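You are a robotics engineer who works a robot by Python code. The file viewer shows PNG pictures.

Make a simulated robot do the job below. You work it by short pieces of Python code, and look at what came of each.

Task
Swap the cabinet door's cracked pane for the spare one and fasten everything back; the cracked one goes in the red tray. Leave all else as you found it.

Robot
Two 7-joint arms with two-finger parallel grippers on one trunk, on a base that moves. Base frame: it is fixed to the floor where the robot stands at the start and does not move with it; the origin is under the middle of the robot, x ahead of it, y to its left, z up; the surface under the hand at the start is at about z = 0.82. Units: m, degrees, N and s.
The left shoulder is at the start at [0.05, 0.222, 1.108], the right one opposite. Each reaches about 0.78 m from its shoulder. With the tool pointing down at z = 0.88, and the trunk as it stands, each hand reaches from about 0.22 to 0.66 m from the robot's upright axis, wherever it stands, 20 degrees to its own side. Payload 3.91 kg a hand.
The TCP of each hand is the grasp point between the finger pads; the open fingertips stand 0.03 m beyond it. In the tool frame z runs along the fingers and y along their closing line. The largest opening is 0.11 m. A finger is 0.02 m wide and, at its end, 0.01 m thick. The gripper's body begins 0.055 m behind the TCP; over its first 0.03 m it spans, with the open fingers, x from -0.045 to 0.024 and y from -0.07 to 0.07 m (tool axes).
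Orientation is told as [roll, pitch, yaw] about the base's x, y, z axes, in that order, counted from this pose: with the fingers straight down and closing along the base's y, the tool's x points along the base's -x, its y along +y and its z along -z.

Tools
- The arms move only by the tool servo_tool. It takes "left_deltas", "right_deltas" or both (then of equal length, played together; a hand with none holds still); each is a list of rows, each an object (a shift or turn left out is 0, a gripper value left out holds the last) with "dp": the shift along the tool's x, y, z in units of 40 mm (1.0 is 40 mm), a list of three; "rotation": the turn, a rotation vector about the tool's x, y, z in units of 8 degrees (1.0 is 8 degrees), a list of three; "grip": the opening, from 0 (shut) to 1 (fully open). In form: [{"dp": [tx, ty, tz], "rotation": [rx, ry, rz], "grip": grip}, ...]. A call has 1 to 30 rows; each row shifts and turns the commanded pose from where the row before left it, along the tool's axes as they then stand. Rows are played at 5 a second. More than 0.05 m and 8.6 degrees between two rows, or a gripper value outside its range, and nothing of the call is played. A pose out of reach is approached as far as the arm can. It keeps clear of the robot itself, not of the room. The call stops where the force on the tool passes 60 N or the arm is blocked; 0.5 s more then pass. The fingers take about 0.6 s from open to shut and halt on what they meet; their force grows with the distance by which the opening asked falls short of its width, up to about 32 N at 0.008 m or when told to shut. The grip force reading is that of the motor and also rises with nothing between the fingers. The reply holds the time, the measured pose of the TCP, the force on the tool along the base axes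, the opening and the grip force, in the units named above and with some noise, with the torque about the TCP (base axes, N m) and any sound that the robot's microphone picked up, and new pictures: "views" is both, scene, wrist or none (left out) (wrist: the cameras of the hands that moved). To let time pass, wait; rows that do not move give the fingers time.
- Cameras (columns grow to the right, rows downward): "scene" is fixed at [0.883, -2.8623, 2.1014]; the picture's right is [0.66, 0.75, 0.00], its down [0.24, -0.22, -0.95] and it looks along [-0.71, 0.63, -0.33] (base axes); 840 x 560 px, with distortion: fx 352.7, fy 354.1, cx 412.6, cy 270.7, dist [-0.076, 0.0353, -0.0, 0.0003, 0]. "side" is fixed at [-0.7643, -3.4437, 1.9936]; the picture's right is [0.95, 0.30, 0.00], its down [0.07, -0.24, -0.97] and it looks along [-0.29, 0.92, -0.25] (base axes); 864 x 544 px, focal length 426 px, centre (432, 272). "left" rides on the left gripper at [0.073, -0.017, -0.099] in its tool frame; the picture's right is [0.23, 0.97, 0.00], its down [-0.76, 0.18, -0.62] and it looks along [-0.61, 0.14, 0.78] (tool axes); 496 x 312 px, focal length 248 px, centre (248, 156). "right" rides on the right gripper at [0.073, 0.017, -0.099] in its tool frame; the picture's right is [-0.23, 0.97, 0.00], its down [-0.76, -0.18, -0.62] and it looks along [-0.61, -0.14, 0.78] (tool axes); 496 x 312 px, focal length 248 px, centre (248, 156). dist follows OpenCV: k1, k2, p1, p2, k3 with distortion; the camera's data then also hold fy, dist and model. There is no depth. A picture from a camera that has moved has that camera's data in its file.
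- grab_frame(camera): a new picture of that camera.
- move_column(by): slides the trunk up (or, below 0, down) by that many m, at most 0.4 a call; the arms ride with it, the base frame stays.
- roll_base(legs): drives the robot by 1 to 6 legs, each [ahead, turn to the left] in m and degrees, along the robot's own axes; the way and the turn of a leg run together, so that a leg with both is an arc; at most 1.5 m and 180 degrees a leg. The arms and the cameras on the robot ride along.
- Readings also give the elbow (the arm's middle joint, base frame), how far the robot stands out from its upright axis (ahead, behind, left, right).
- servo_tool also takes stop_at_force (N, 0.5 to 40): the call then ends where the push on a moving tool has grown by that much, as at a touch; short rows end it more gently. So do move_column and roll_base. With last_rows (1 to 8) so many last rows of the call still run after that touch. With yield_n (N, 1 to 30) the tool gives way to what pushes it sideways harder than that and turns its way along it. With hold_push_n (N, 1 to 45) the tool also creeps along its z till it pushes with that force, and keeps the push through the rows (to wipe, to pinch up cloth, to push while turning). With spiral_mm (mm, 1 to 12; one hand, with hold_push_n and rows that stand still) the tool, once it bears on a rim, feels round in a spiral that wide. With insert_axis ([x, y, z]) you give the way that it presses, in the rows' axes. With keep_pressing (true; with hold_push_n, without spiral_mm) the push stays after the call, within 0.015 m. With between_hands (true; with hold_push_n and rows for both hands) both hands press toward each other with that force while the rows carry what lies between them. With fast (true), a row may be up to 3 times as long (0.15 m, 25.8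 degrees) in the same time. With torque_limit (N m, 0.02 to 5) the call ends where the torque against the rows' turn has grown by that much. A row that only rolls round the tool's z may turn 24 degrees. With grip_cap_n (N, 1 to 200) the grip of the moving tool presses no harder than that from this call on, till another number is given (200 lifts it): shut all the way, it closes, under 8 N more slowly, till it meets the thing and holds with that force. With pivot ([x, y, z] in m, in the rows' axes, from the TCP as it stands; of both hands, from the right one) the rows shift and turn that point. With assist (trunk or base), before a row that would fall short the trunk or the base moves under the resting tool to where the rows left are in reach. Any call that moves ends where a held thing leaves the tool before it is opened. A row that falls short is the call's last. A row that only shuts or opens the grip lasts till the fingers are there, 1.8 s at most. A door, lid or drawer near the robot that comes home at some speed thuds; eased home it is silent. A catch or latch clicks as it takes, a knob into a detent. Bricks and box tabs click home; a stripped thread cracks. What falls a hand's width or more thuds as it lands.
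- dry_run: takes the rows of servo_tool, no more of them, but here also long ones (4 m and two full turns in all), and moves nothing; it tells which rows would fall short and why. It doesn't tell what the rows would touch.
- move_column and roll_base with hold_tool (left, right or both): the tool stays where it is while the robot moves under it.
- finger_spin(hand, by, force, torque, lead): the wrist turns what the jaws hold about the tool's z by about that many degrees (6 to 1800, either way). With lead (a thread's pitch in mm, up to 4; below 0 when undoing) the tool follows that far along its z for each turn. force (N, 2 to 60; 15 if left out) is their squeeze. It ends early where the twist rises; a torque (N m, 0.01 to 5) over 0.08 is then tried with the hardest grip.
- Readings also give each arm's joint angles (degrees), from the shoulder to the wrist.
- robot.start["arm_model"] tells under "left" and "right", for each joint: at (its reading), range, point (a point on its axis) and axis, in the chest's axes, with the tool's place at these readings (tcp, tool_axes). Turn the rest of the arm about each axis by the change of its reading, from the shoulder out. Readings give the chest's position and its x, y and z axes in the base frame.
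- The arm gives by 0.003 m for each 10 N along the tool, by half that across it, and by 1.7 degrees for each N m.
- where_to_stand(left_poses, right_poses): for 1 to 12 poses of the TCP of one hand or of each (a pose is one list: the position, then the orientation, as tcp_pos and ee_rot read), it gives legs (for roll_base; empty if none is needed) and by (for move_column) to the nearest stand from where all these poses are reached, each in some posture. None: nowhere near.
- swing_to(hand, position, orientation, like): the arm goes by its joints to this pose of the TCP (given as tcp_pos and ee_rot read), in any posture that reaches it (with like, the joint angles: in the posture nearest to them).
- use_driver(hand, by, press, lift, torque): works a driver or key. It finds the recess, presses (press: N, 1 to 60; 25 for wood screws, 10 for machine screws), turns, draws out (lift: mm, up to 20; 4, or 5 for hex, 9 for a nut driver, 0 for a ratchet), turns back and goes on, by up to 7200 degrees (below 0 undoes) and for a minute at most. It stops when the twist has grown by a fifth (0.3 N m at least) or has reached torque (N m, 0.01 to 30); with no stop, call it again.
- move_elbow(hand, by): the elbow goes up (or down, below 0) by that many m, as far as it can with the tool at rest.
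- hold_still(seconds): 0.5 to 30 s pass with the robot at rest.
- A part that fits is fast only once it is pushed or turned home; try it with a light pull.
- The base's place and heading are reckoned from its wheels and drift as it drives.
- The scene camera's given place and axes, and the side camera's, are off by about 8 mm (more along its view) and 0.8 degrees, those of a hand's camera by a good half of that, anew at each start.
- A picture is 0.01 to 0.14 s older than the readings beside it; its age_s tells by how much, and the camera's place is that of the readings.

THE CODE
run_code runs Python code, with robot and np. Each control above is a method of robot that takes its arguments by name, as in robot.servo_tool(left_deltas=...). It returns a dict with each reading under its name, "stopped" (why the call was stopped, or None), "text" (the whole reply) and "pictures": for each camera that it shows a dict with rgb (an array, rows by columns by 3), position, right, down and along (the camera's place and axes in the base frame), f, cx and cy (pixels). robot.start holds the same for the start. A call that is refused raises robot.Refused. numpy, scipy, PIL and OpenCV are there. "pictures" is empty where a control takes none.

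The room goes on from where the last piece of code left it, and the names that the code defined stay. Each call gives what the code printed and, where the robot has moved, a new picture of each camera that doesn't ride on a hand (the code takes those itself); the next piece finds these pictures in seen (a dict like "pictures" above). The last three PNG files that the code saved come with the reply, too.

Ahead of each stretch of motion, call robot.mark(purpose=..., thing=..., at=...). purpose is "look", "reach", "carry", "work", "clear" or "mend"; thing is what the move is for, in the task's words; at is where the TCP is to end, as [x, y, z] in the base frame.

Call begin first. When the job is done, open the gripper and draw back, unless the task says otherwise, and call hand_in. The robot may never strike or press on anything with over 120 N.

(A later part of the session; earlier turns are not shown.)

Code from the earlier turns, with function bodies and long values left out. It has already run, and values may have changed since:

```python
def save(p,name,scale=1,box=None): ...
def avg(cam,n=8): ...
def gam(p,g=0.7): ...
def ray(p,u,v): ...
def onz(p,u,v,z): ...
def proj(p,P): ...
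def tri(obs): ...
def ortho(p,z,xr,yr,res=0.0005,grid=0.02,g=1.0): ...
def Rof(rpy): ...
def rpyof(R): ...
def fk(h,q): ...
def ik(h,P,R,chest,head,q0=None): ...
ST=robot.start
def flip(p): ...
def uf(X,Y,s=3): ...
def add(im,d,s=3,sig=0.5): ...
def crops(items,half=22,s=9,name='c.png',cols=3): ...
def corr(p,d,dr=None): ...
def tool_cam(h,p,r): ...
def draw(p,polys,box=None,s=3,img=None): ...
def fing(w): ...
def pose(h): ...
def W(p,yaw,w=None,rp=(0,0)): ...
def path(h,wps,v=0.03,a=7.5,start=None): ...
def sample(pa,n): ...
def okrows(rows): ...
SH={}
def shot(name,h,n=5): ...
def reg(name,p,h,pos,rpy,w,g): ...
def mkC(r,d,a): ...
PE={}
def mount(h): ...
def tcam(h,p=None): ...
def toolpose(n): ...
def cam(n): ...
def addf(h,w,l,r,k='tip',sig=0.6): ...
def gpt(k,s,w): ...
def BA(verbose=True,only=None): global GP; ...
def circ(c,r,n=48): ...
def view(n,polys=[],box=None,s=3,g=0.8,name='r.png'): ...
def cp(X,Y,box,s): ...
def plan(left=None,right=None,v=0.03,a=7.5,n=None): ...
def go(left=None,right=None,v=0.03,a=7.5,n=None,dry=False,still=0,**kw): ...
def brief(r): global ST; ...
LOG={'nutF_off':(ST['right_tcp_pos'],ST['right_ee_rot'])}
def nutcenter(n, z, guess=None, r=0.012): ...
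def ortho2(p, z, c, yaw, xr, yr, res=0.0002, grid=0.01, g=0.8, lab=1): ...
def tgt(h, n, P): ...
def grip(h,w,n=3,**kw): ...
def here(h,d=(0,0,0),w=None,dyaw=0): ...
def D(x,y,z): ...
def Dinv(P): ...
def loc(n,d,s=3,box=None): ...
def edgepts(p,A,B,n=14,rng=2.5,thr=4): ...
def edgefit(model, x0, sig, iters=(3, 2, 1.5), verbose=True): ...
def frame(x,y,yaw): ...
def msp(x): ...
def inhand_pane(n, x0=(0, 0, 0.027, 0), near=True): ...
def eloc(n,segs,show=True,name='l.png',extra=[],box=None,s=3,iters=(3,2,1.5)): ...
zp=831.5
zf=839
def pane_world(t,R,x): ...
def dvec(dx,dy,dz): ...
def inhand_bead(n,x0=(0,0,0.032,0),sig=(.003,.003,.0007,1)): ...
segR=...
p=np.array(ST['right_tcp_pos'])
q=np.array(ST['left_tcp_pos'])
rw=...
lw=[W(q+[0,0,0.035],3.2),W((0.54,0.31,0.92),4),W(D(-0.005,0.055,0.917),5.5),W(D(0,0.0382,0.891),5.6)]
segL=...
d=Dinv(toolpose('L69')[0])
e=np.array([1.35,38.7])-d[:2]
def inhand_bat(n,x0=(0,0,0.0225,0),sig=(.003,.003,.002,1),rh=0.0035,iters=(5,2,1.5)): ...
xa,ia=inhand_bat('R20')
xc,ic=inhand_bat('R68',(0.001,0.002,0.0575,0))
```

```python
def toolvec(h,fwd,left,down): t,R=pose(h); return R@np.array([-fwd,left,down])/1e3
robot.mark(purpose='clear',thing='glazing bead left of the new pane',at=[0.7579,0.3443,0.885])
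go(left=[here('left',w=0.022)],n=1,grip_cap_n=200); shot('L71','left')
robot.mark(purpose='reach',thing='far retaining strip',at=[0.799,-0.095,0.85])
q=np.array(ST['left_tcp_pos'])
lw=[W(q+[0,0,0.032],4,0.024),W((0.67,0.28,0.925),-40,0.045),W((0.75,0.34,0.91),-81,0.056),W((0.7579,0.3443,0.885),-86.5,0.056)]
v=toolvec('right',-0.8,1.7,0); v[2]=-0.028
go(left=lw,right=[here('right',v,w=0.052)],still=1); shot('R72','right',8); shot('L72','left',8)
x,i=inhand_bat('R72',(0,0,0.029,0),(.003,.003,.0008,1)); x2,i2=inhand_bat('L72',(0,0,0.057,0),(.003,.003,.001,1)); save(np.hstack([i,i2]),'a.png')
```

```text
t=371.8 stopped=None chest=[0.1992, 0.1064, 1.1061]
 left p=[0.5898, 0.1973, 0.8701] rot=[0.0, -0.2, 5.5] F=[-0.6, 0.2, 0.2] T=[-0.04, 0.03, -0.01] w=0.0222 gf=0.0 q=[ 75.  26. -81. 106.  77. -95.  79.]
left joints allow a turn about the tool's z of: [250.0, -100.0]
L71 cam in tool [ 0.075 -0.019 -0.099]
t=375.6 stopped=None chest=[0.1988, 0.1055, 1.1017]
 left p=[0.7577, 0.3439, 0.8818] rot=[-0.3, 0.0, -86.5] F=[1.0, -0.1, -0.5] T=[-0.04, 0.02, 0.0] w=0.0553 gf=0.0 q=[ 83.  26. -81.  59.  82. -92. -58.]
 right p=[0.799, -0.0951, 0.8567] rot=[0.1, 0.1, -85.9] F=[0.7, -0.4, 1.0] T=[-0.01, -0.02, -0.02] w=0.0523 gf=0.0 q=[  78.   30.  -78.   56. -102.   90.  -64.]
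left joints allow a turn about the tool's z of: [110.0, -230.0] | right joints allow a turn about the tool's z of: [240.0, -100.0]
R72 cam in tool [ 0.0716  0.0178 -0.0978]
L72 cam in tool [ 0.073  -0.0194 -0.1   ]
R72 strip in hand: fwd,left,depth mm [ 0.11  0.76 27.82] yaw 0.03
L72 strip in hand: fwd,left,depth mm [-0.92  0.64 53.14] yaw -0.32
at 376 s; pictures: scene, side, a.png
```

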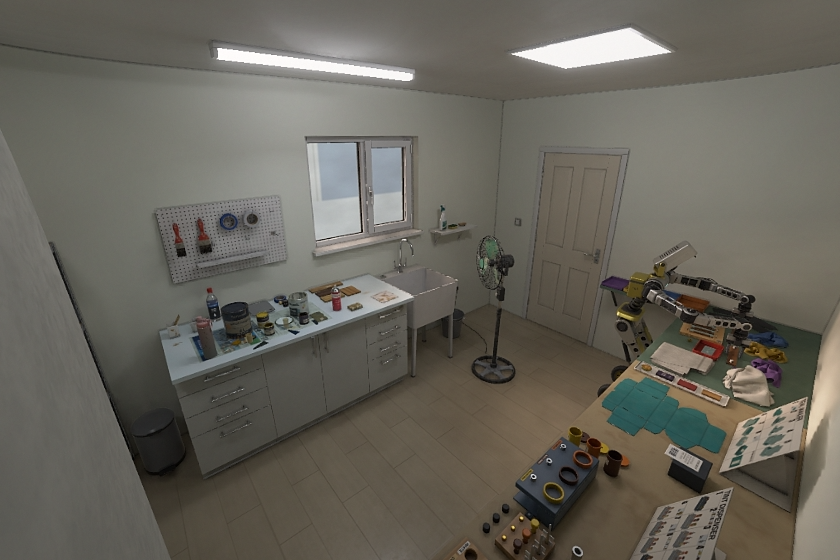

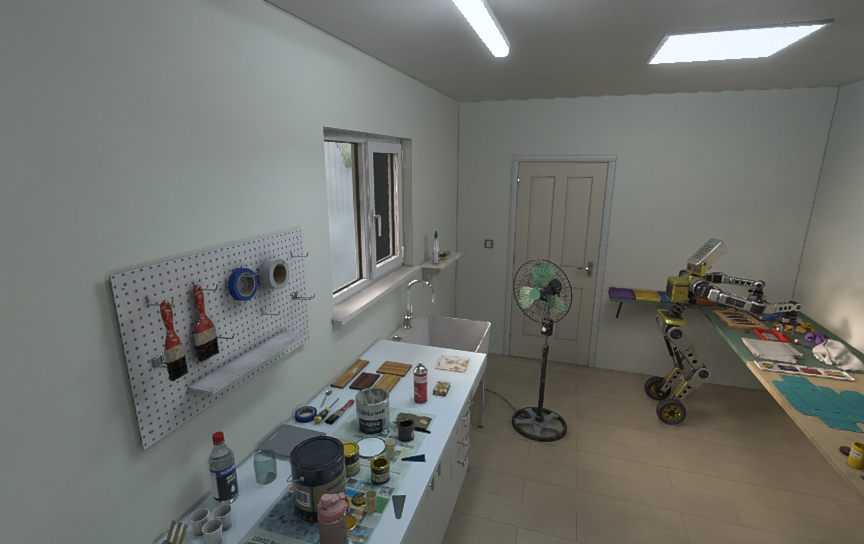

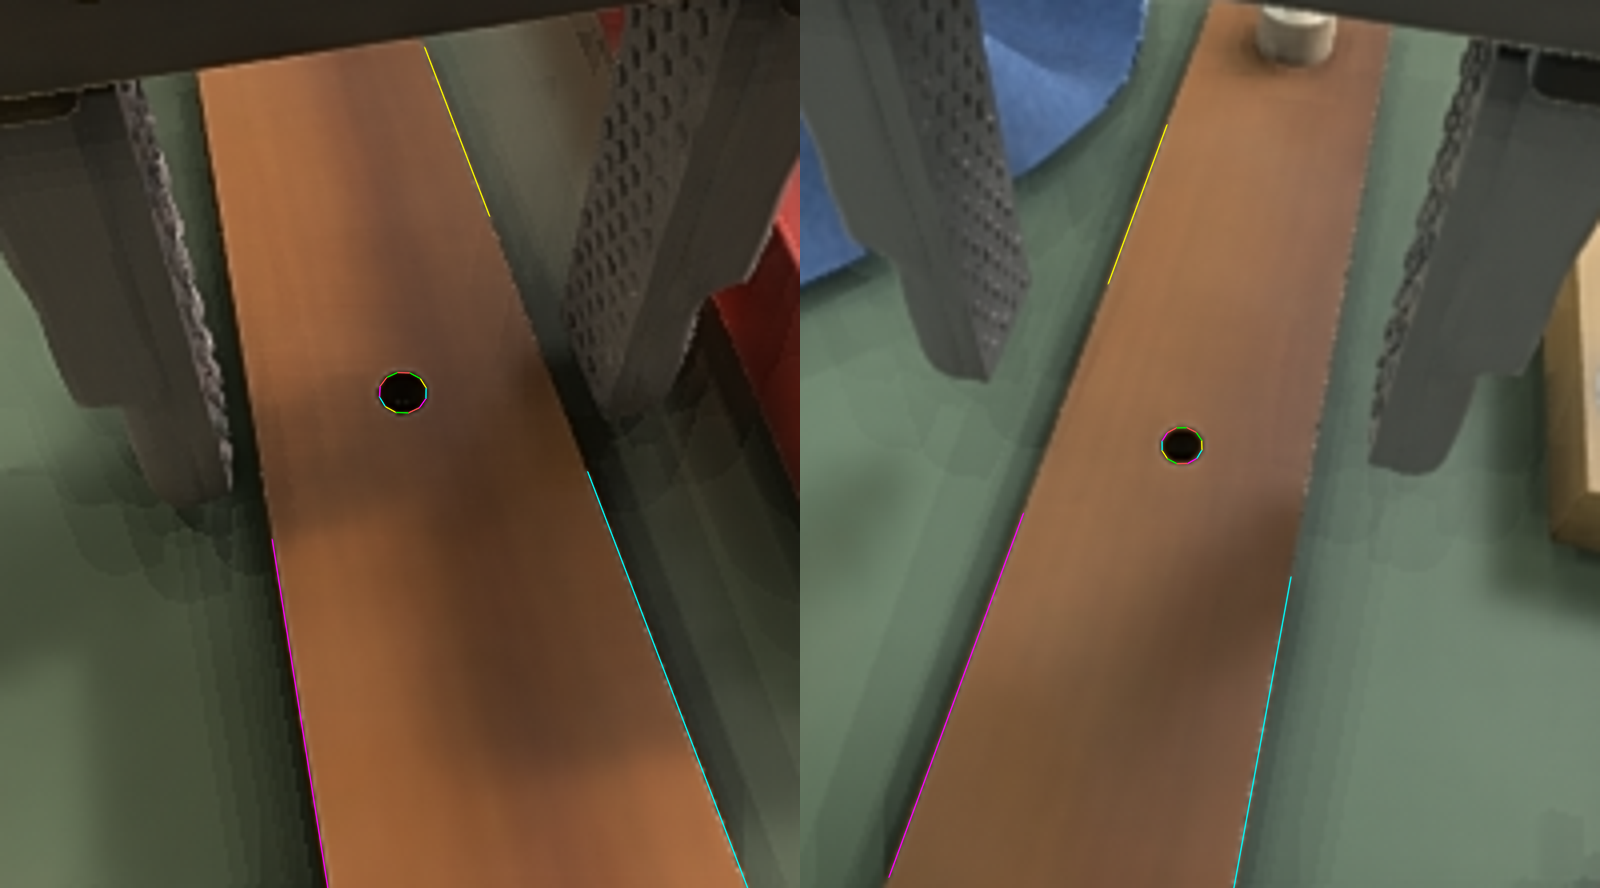

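```python
v=toolvec('right',0,0.5,0); v[2]=-0.009
go(right=[here('right',v,w=0.050)],v=0.002,stop_at_force=2.5)
grip('right',0.0,n=1); shot('R73','right',8); x,i=inhand_bat('R73',sig=(.003,.003,.0008,1))
robot.mark(purpose='carry',thing='far retaining strip',at=D(0.082,0,0.8705).tolist())
p=np.array(ST['right_tcp_pos'])
rw=[W(p+[-0.002,0.003,0.04],-86),W((0.755,0.0,0.915),-85.3),W(D(0.086,-0.012,0.912),-84.5),W(D(0.082,0,0.899),-84.45)]
v=toolvec('left',-0.6,0.6,0); v[2]=-0.025
go(right=rw,left=[here('left',v,w=0.052)],v=0.025,still=2); shot('R74','right',10); shot('L74','left',8)
view('R74'); x,i=inhand_bat('R74',sig=(.003,.003,.0008,1))
```

```text
t=377.5 stopped=stopped in row 6 (right hand): the force on the tool changed by as much as was asked; the commanded pose now lies on the row's line, as far along as the tool got chest=[0.1988, 0.1055, 1.1016]
 right p=[0.8008, -0.0949, 0.8511] rot=[0.1, 0.1, -85.9] F=[-0.5, 0.2, -0.8] T=[0.0, 0.02, -0.01] w=0.0508 gf=0.2 q=[  78.   30.  -78.   55. -102.   89.  -65.]
right joints allow a turn about the tool's z of: [240.0, -100.0] | stopped in row 6 (right hand): the force on the tool changed by as much as was asked; the commanded pose now lies on the row's line, as far along as the tool got
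t=378.2 stopped=None chest=[0.1988, 0.1055, 1.1017]
 right p=[0.8008, -0.0949, 0.851] rot=[0.1, 0.1, -85.9] F=[-0.6, 0.2, 0.7] T=[-0.05, 0.01, -0.04] w=0.0434 gf=32.2 q=[  78.   30.  -78.   55. -102.   89.  -65.]
right joints allow a turn about the tool's z of: [240.0, -100.0]
R73 cam in tool [ 0.0714  0.0176 -0.0975]
R73 strip in hand: fwd,left,depth mm [ 0.49  0.12 21.05] yaw 0.04
t=381.8 stopped=None chest=[0.1993, 0.1053, 1.1094]
 left p=[0.7589, 0.3446, 0.8586] rot=[-0.3, 0.0, -86.3] F=[-0.1, -0.6, 0.0] T=[-0.03, -0.03, 0.02] w=0.0522 gf=0.1 q=[ 80.  25. -82.  57.  80. -88. -59.]
 right p=[0.6746, 0.1675, 0.8993] rot=[0.1, -0.2, -84.5] F=[-0.2, -0.6, -0.5] T=[-0.01, 0.02, 0.0] w=0.0434 gf=31.9 q=[  80.    6.  -80.   73. -102.   96.  -25.]
left joints allow a turn about the tool's z of: [110.0, -230.0] | right joints allow a turn about the tool's z of: [200.0, -140.0]
R74 cam in tool [ 0.0705  0.0188 -0.0968]
L74 cam in tool [ 0.0723 -0.0186 -0.0988]
R74 strip in hand: fwd,left,depth mm [ 0.8   0.05 21.48] yaw -0.01
at 382 s; pictures: scene, side, r.png
```

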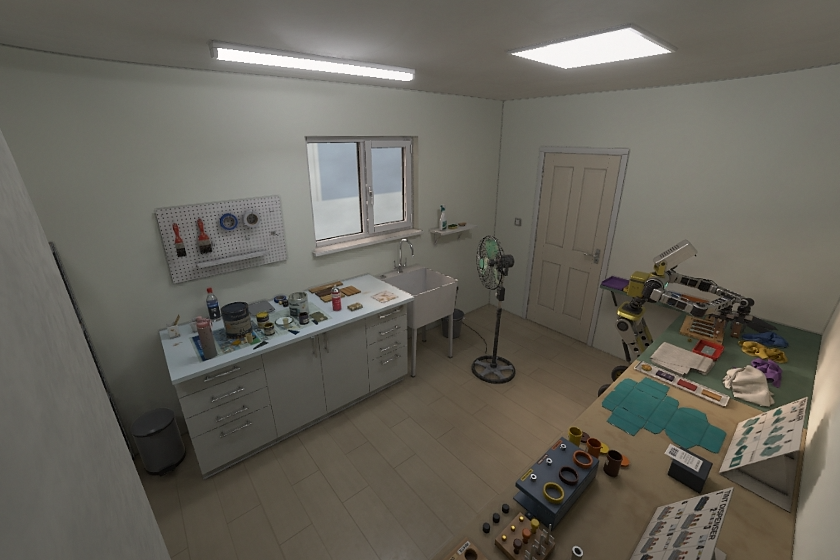

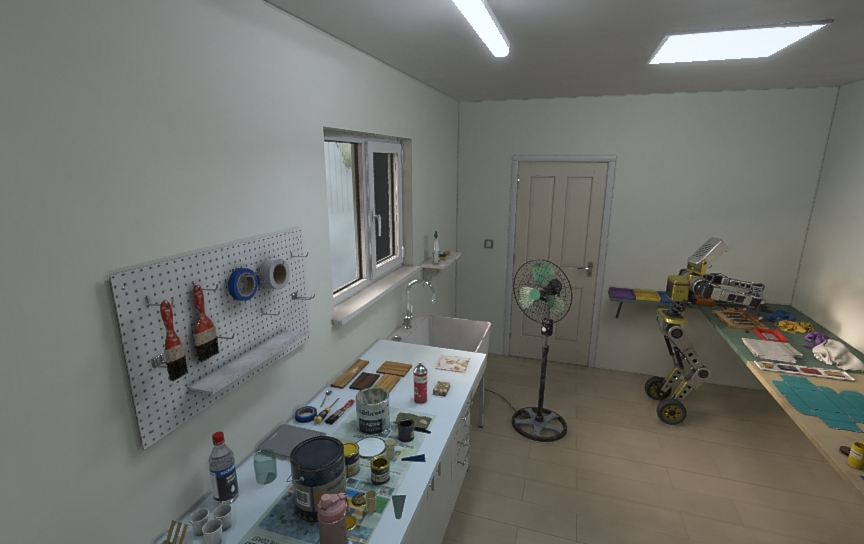

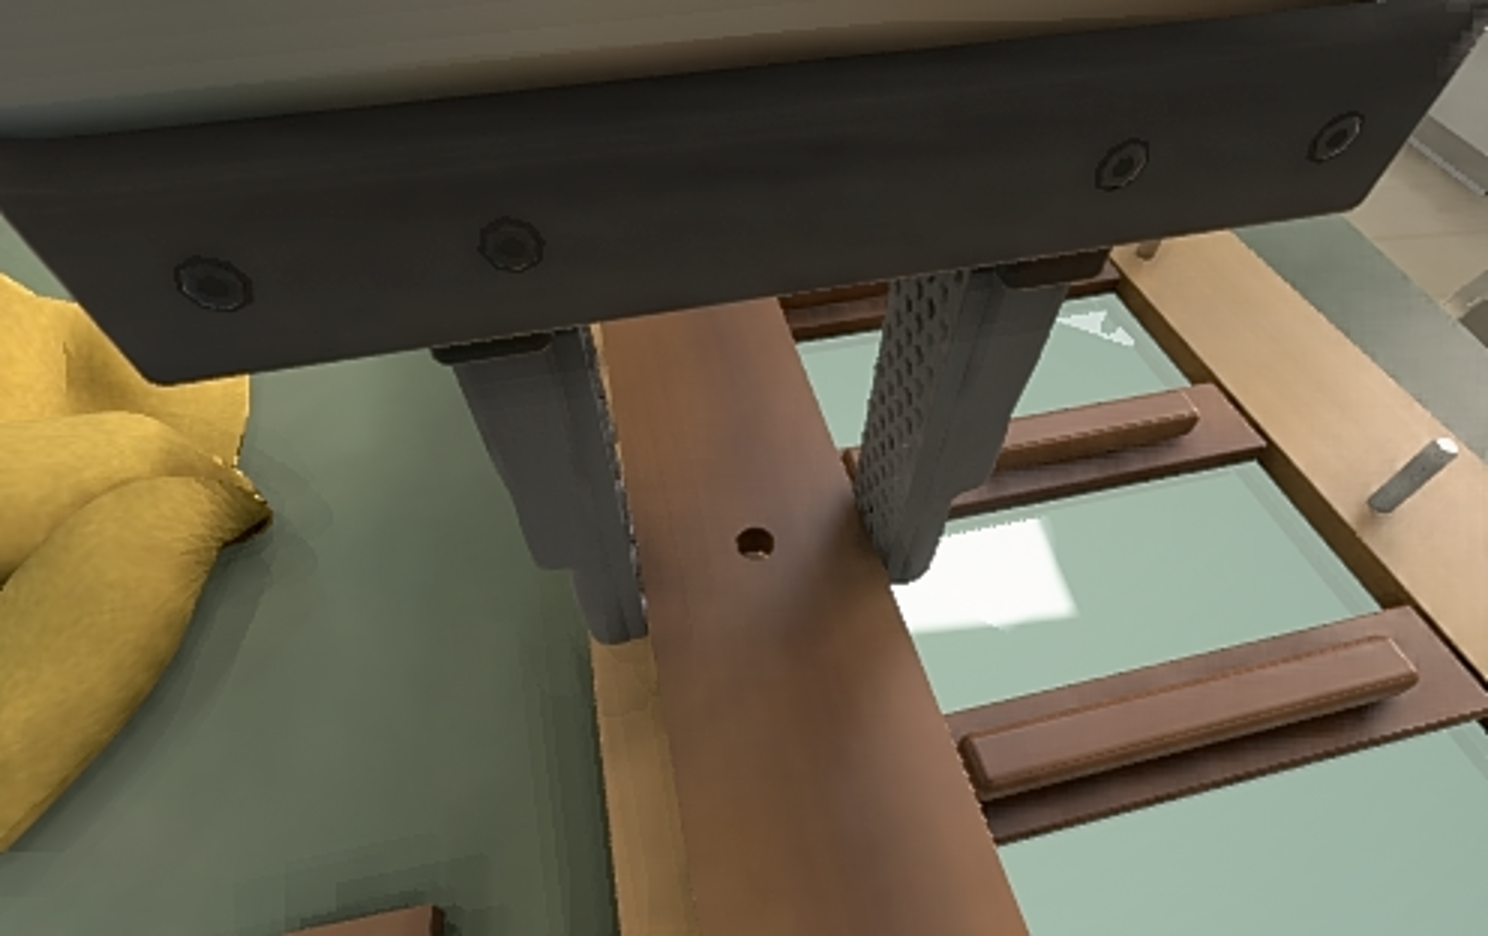

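```python
import inspect
for n in ['R18','R19','R20','R74']: print(n, np.round(SH[n]['tool'][0],4), np.round(rpyof(SH[n]['tool'][1]),2), PE.get(n))
view('R74',name='a.png'); view('R20',name='b.png'); view('R19',name='c.png')
```

```text
R18 [0.6753 0.1675 0.8713] [  0.2  -0.1 -84.5] None
R19 [0.6742 0.1664 0.8747] [  0.2  -0.1 -84.5] None
R20 [0.6733 0.1659 0.9089] [  0.2  -0.1 -84.5] None
R74 [0.6746 0.1675 0.8993] [  0.1  -0.2 -84.5] None
at 382 s; pictures: a.png, b.png, c.png
```

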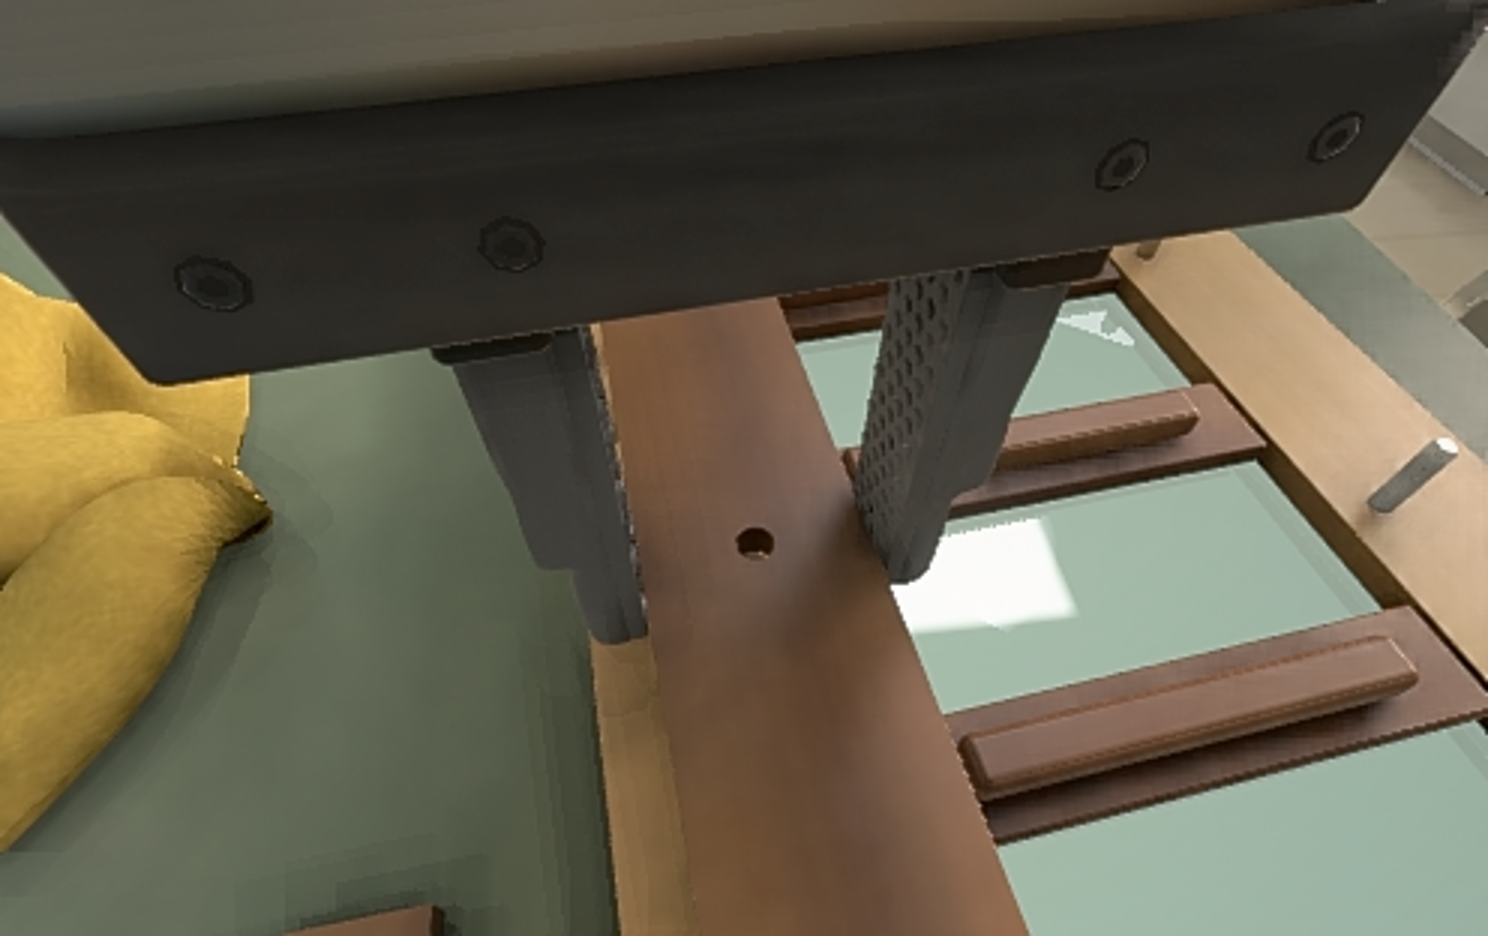

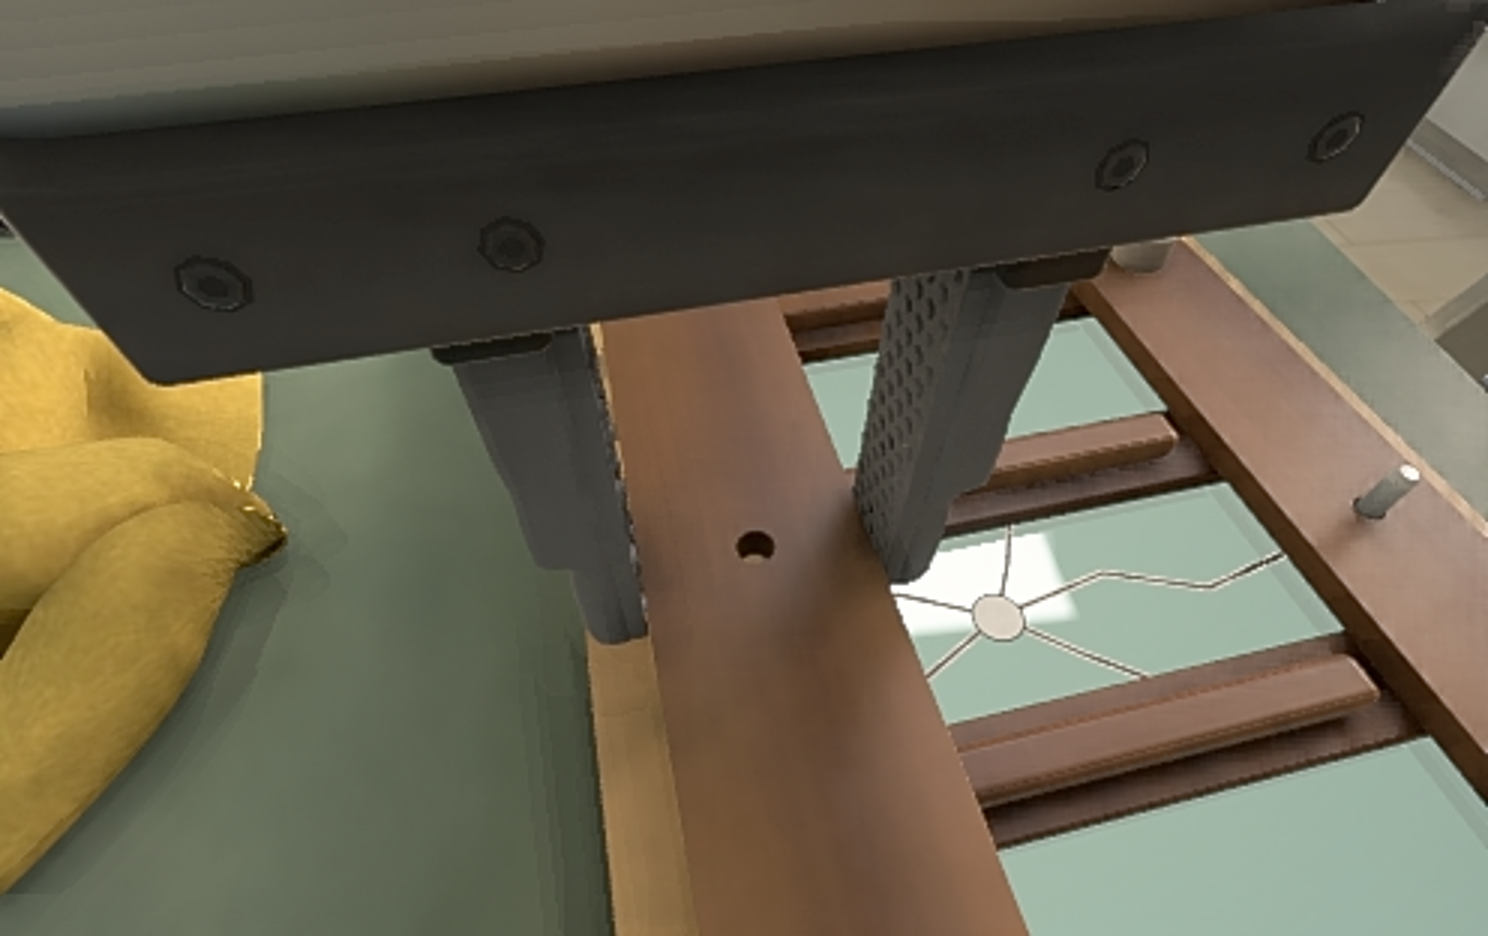

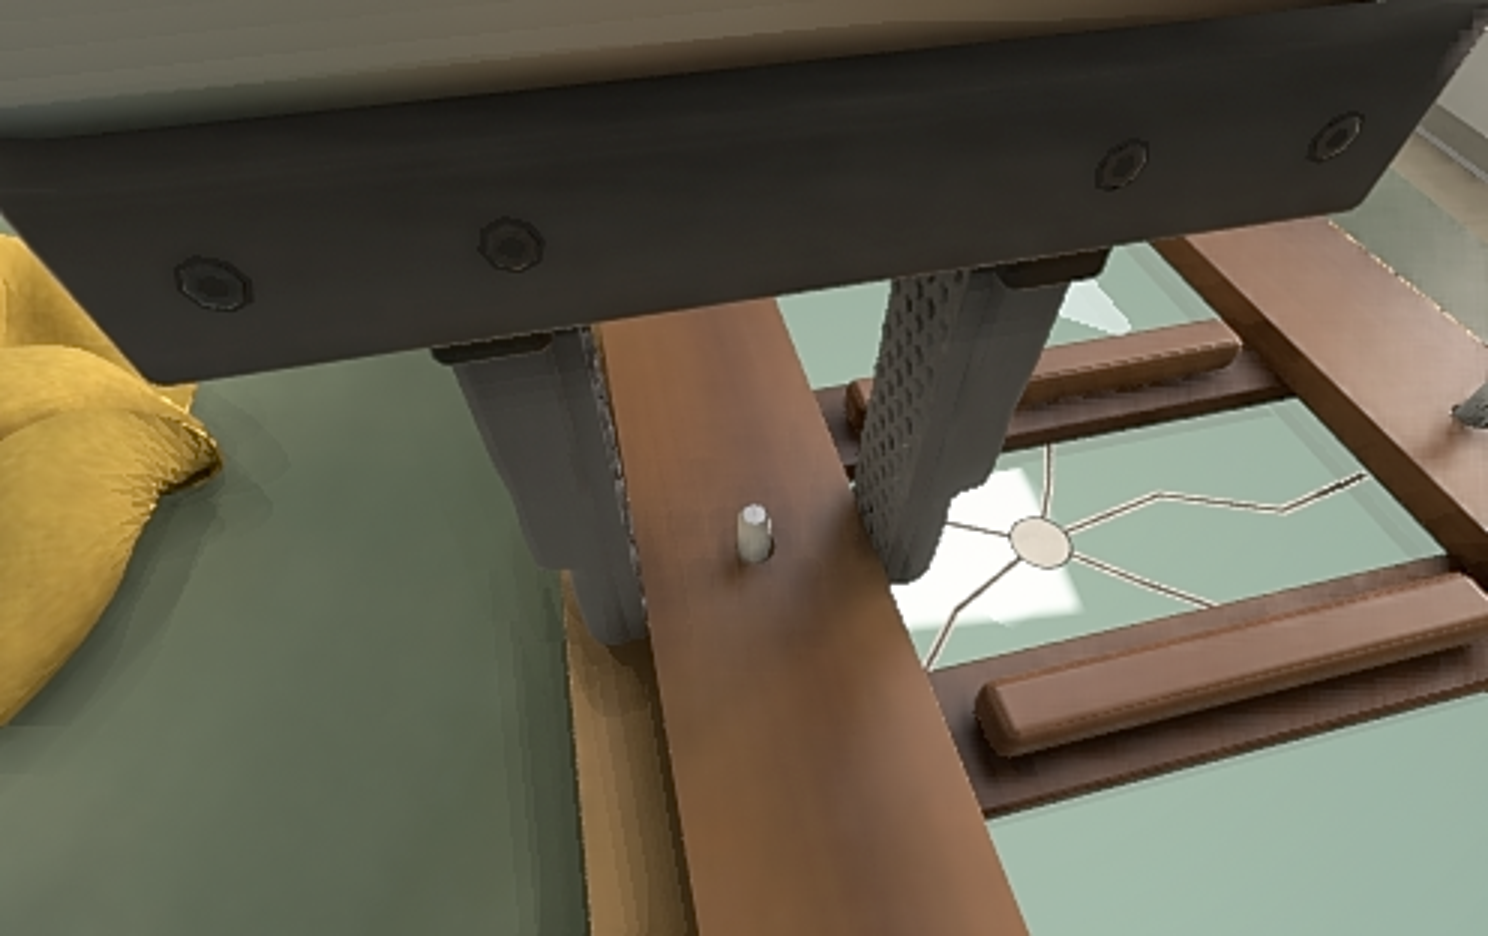

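```python
zf=839; zp=831.5
print(segR if 'segR' in globals() else None)
segs74=[((120,-30,zf),(120,-75,zf)),((-70.1,-20,zf),(-70.1,20,zf)),((-70.1,58,zf),(-70.1,95,zf)),((-120,-5,zf),(-120,100,zf)),
        ((-60,25,zp),(-5,25,zp)),((-55,-25,838.5),(35,-25,838.5)),((-35,-51,zp),(40,-51,zp)),((-60,101,zp),(-30,101,zp))]
stud=[[D(-.082,0,.839),D(-.082,0,.863)],circ(D(-.082,0,.863),0.003),circ(D(.082,0,.863),0.003),[D(-.082,.11,.839),D(-.082,.11,.857)]]
eloc('R74',segs74,name='a.png',extra=stud)
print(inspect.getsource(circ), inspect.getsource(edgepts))
```

```text
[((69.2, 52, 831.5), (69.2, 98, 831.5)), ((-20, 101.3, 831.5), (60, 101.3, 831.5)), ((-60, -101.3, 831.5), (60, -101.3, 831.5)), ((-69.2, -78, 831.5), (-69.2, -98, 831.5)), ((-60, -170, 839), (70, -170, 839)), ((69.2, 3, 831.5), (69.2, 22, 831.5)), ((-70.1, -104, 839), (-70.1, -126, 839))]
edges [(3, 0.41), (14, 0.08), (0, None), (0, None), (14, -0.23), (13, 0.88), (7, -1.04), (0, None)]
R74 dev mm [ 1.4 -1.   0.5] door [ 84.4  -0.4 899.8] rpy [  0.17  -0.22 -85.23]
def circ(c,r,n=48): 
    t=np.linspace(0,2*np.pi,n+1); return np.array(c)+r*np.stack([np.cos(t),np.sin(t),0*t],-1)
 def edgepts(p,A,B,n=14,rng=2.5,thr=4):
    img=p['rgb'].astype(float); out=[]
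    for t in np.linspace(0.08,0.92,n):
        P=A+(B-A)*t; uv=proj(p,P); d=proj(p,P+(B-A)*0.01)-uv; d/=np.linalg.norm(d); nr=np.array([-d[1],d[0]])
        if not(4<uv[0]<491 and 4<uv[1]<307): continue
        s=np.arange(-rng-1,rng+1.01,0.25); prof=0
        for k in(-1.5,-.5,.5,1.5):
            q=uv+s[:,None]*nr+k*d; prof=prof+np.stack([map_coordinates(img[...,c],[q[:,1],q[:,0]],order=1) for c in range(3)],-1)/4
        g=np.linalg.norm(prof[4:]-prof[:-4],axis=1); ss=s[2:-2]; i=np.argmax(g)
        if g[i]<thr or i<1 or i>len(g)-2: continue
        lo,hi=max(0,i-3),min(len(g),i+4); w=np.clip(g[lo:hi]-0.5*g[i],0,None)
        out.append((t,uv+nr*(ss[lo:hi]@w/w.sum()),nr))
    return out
at 382 s; pictures: a.png
```

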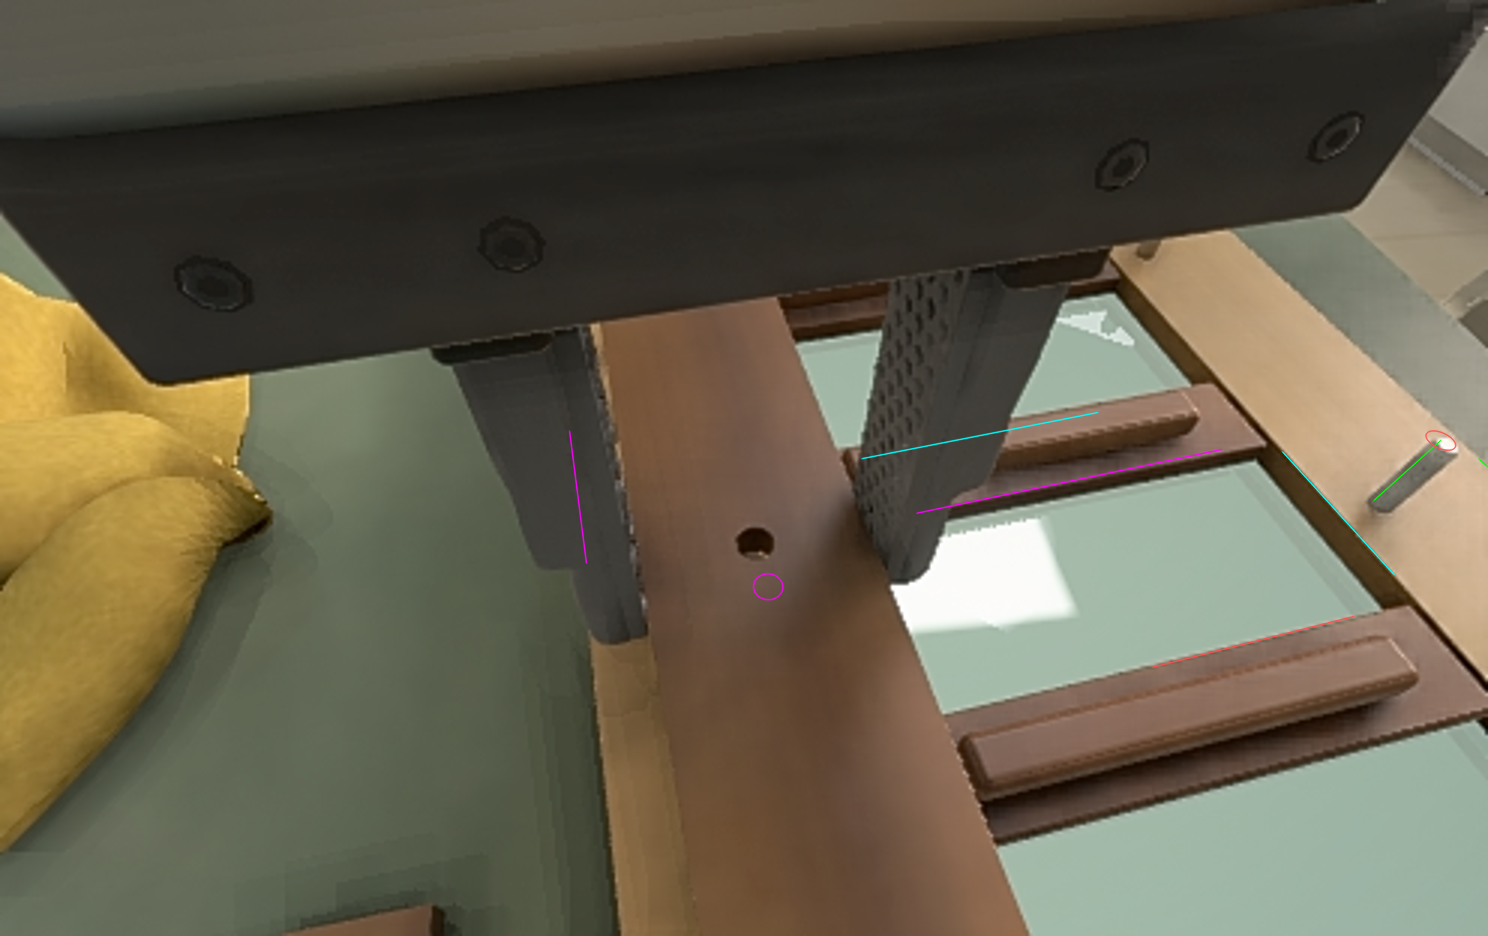

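```python
PE.pop('R74')
segs74=[((120,22,zf),(120,50,zf)),((-70.1,-20,zf),(-70.1,20,zf)),((-70.1,-58,zf),(-70.1,-95,zf)),((-120,-20,zf),(-120,-110,zf)),
        ((-65,-25,zp),(-5,-25,zp)),((-60,25,838.5),(30,25,838.5)),((-35,51,zp),(40,51,zp)),((-60,-101,zp),(-40,-101,zp)),((5,-101,zp),(20,-101,zp))]
stud=[[D(-.082,0,.839),D(-.082,0,.863)],circ(D(-.082,0,.863),0.003),circ(D(.082,0,.863),0.003),[D(-.082,-.11,.839),D(-.082,-.11,.857)],circ(D(-.082,0,.839),0.003),circ(D(-.082,-.11,.839),0.003)]
eloc('R74',segs74,name='a.png',extra=stud)
segs20=[((120,22,zf),(120,55,zf)),((-120,-20,zf),(-120,-110,zf)),
        ((-55,-25,zp),(-5,-25,zp)),((-50,25,838.5),(30,25,838.5)),((-35,51,zp),(40,51,zp)),((-60,-101,zp),(-45,-101,zp)),((5,-101,zp),(20,-101,zp))]
eloc('R20',segs20,name='b.png',extra=stud)
```

```text
edges [(14, 0.01), (14, 0.11), (14, 0.13), (14, 0.02), (14, -0.0), (14, 0.55), (14, -0.21), (9, -0.06), (14, -0.28)]
R74 dev mm [ 0.4 -1.8 -1.6] door [ 83.3  -1.2 897.7] rpy [ -0.15   0.02 -84.52]
edges [(11, 0.04), (14, -0.02), (14, -0.26), (14, 0.56), (14, -0.14), (13, 0.11), (14, -0.1)]
R20 dev mm [-1.   0.3 -0.1] door [ 80.7  -0.4 908.8] rpy [  0.21  -0.06 -84.51]
at 382 s; pictures: a.png, b.png
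```

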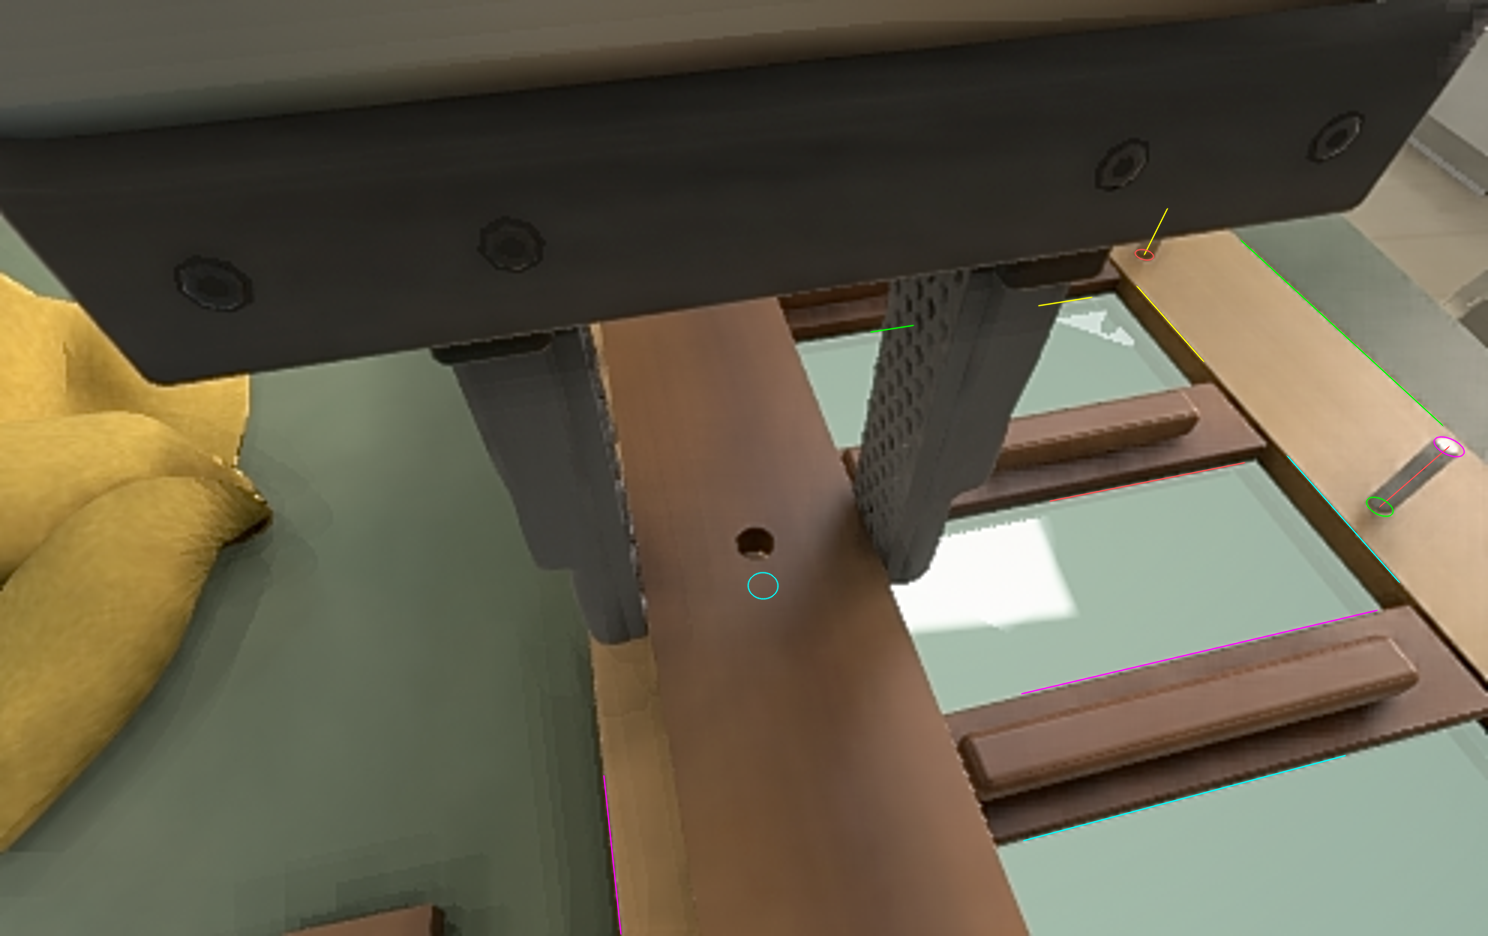

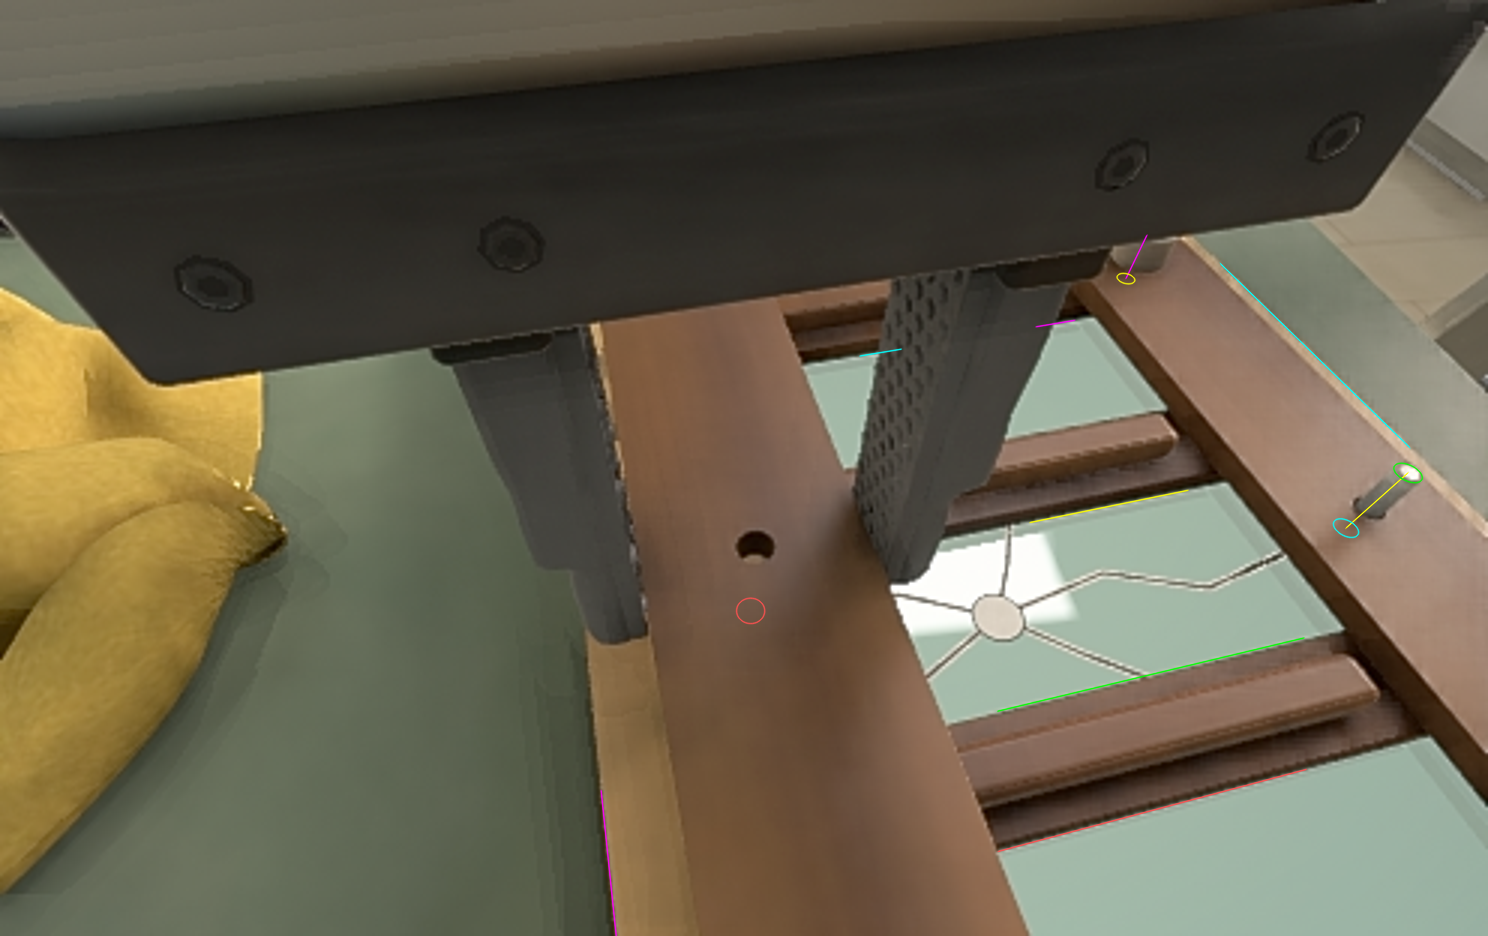

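```python
segs18=[((120,18,zf),(120,42,zf)),
        ((-55,-25,zp),(-5,-25,zp)),((-50,25,838.5),(40,25,838.5)),((-20,51,zp),(45,51,zp)),((-40,-51,838.5),(-15,-51,838.5))]
eloc('R18',segs18,name='b.png',extra=stud)
eloc('R19',segs18,name=None,extra=stud)
def patch(n,P,half=14,s=16):
    c=cam(n); uv=proj(c,P); X,Y=(495-uv[0]),(311-uv[1]); box=(int(X-half),int(Y-half),int(X+half),int(Y+half)); 
    return view(n,stud,box,s,name=None)
from PIL import Image
ims=[patch('R74',D(-.082,0,.851),24,10),patch('R20',D(-.082,0,.855),24,10),patch('R74',D(-.082,-.11,.84),24,10)]
print([type(i) for i in ims])
save(np.hstack([np.array(i) for i in ims]),'a.png')
```

```text
edges [(14, 0.04), (14, -0.09), (14, 0.07), (14, -0.03), (14, 0.07)]
R18 dev mm [-2.2 -0.8  0.2] door [ 81.6  -0.  871.5] rpy [  0.32   1.26 -84.45]
edges [(14, -0.0), (14, -0.17), (14, 0.08), (14, -0.03), (14, 0.1)]
R19 dev mm [-1.6 -0.2  0.8] door [ 81.   -0.4 875.5] rpy [  0.32   1.27 -84.47]
[<class 'numpy.ndarray'>, <class 'numpy.ndarray'>, <class 'numpy.ndarray'>]
at 382 s; pictures: b.png, a.png
```

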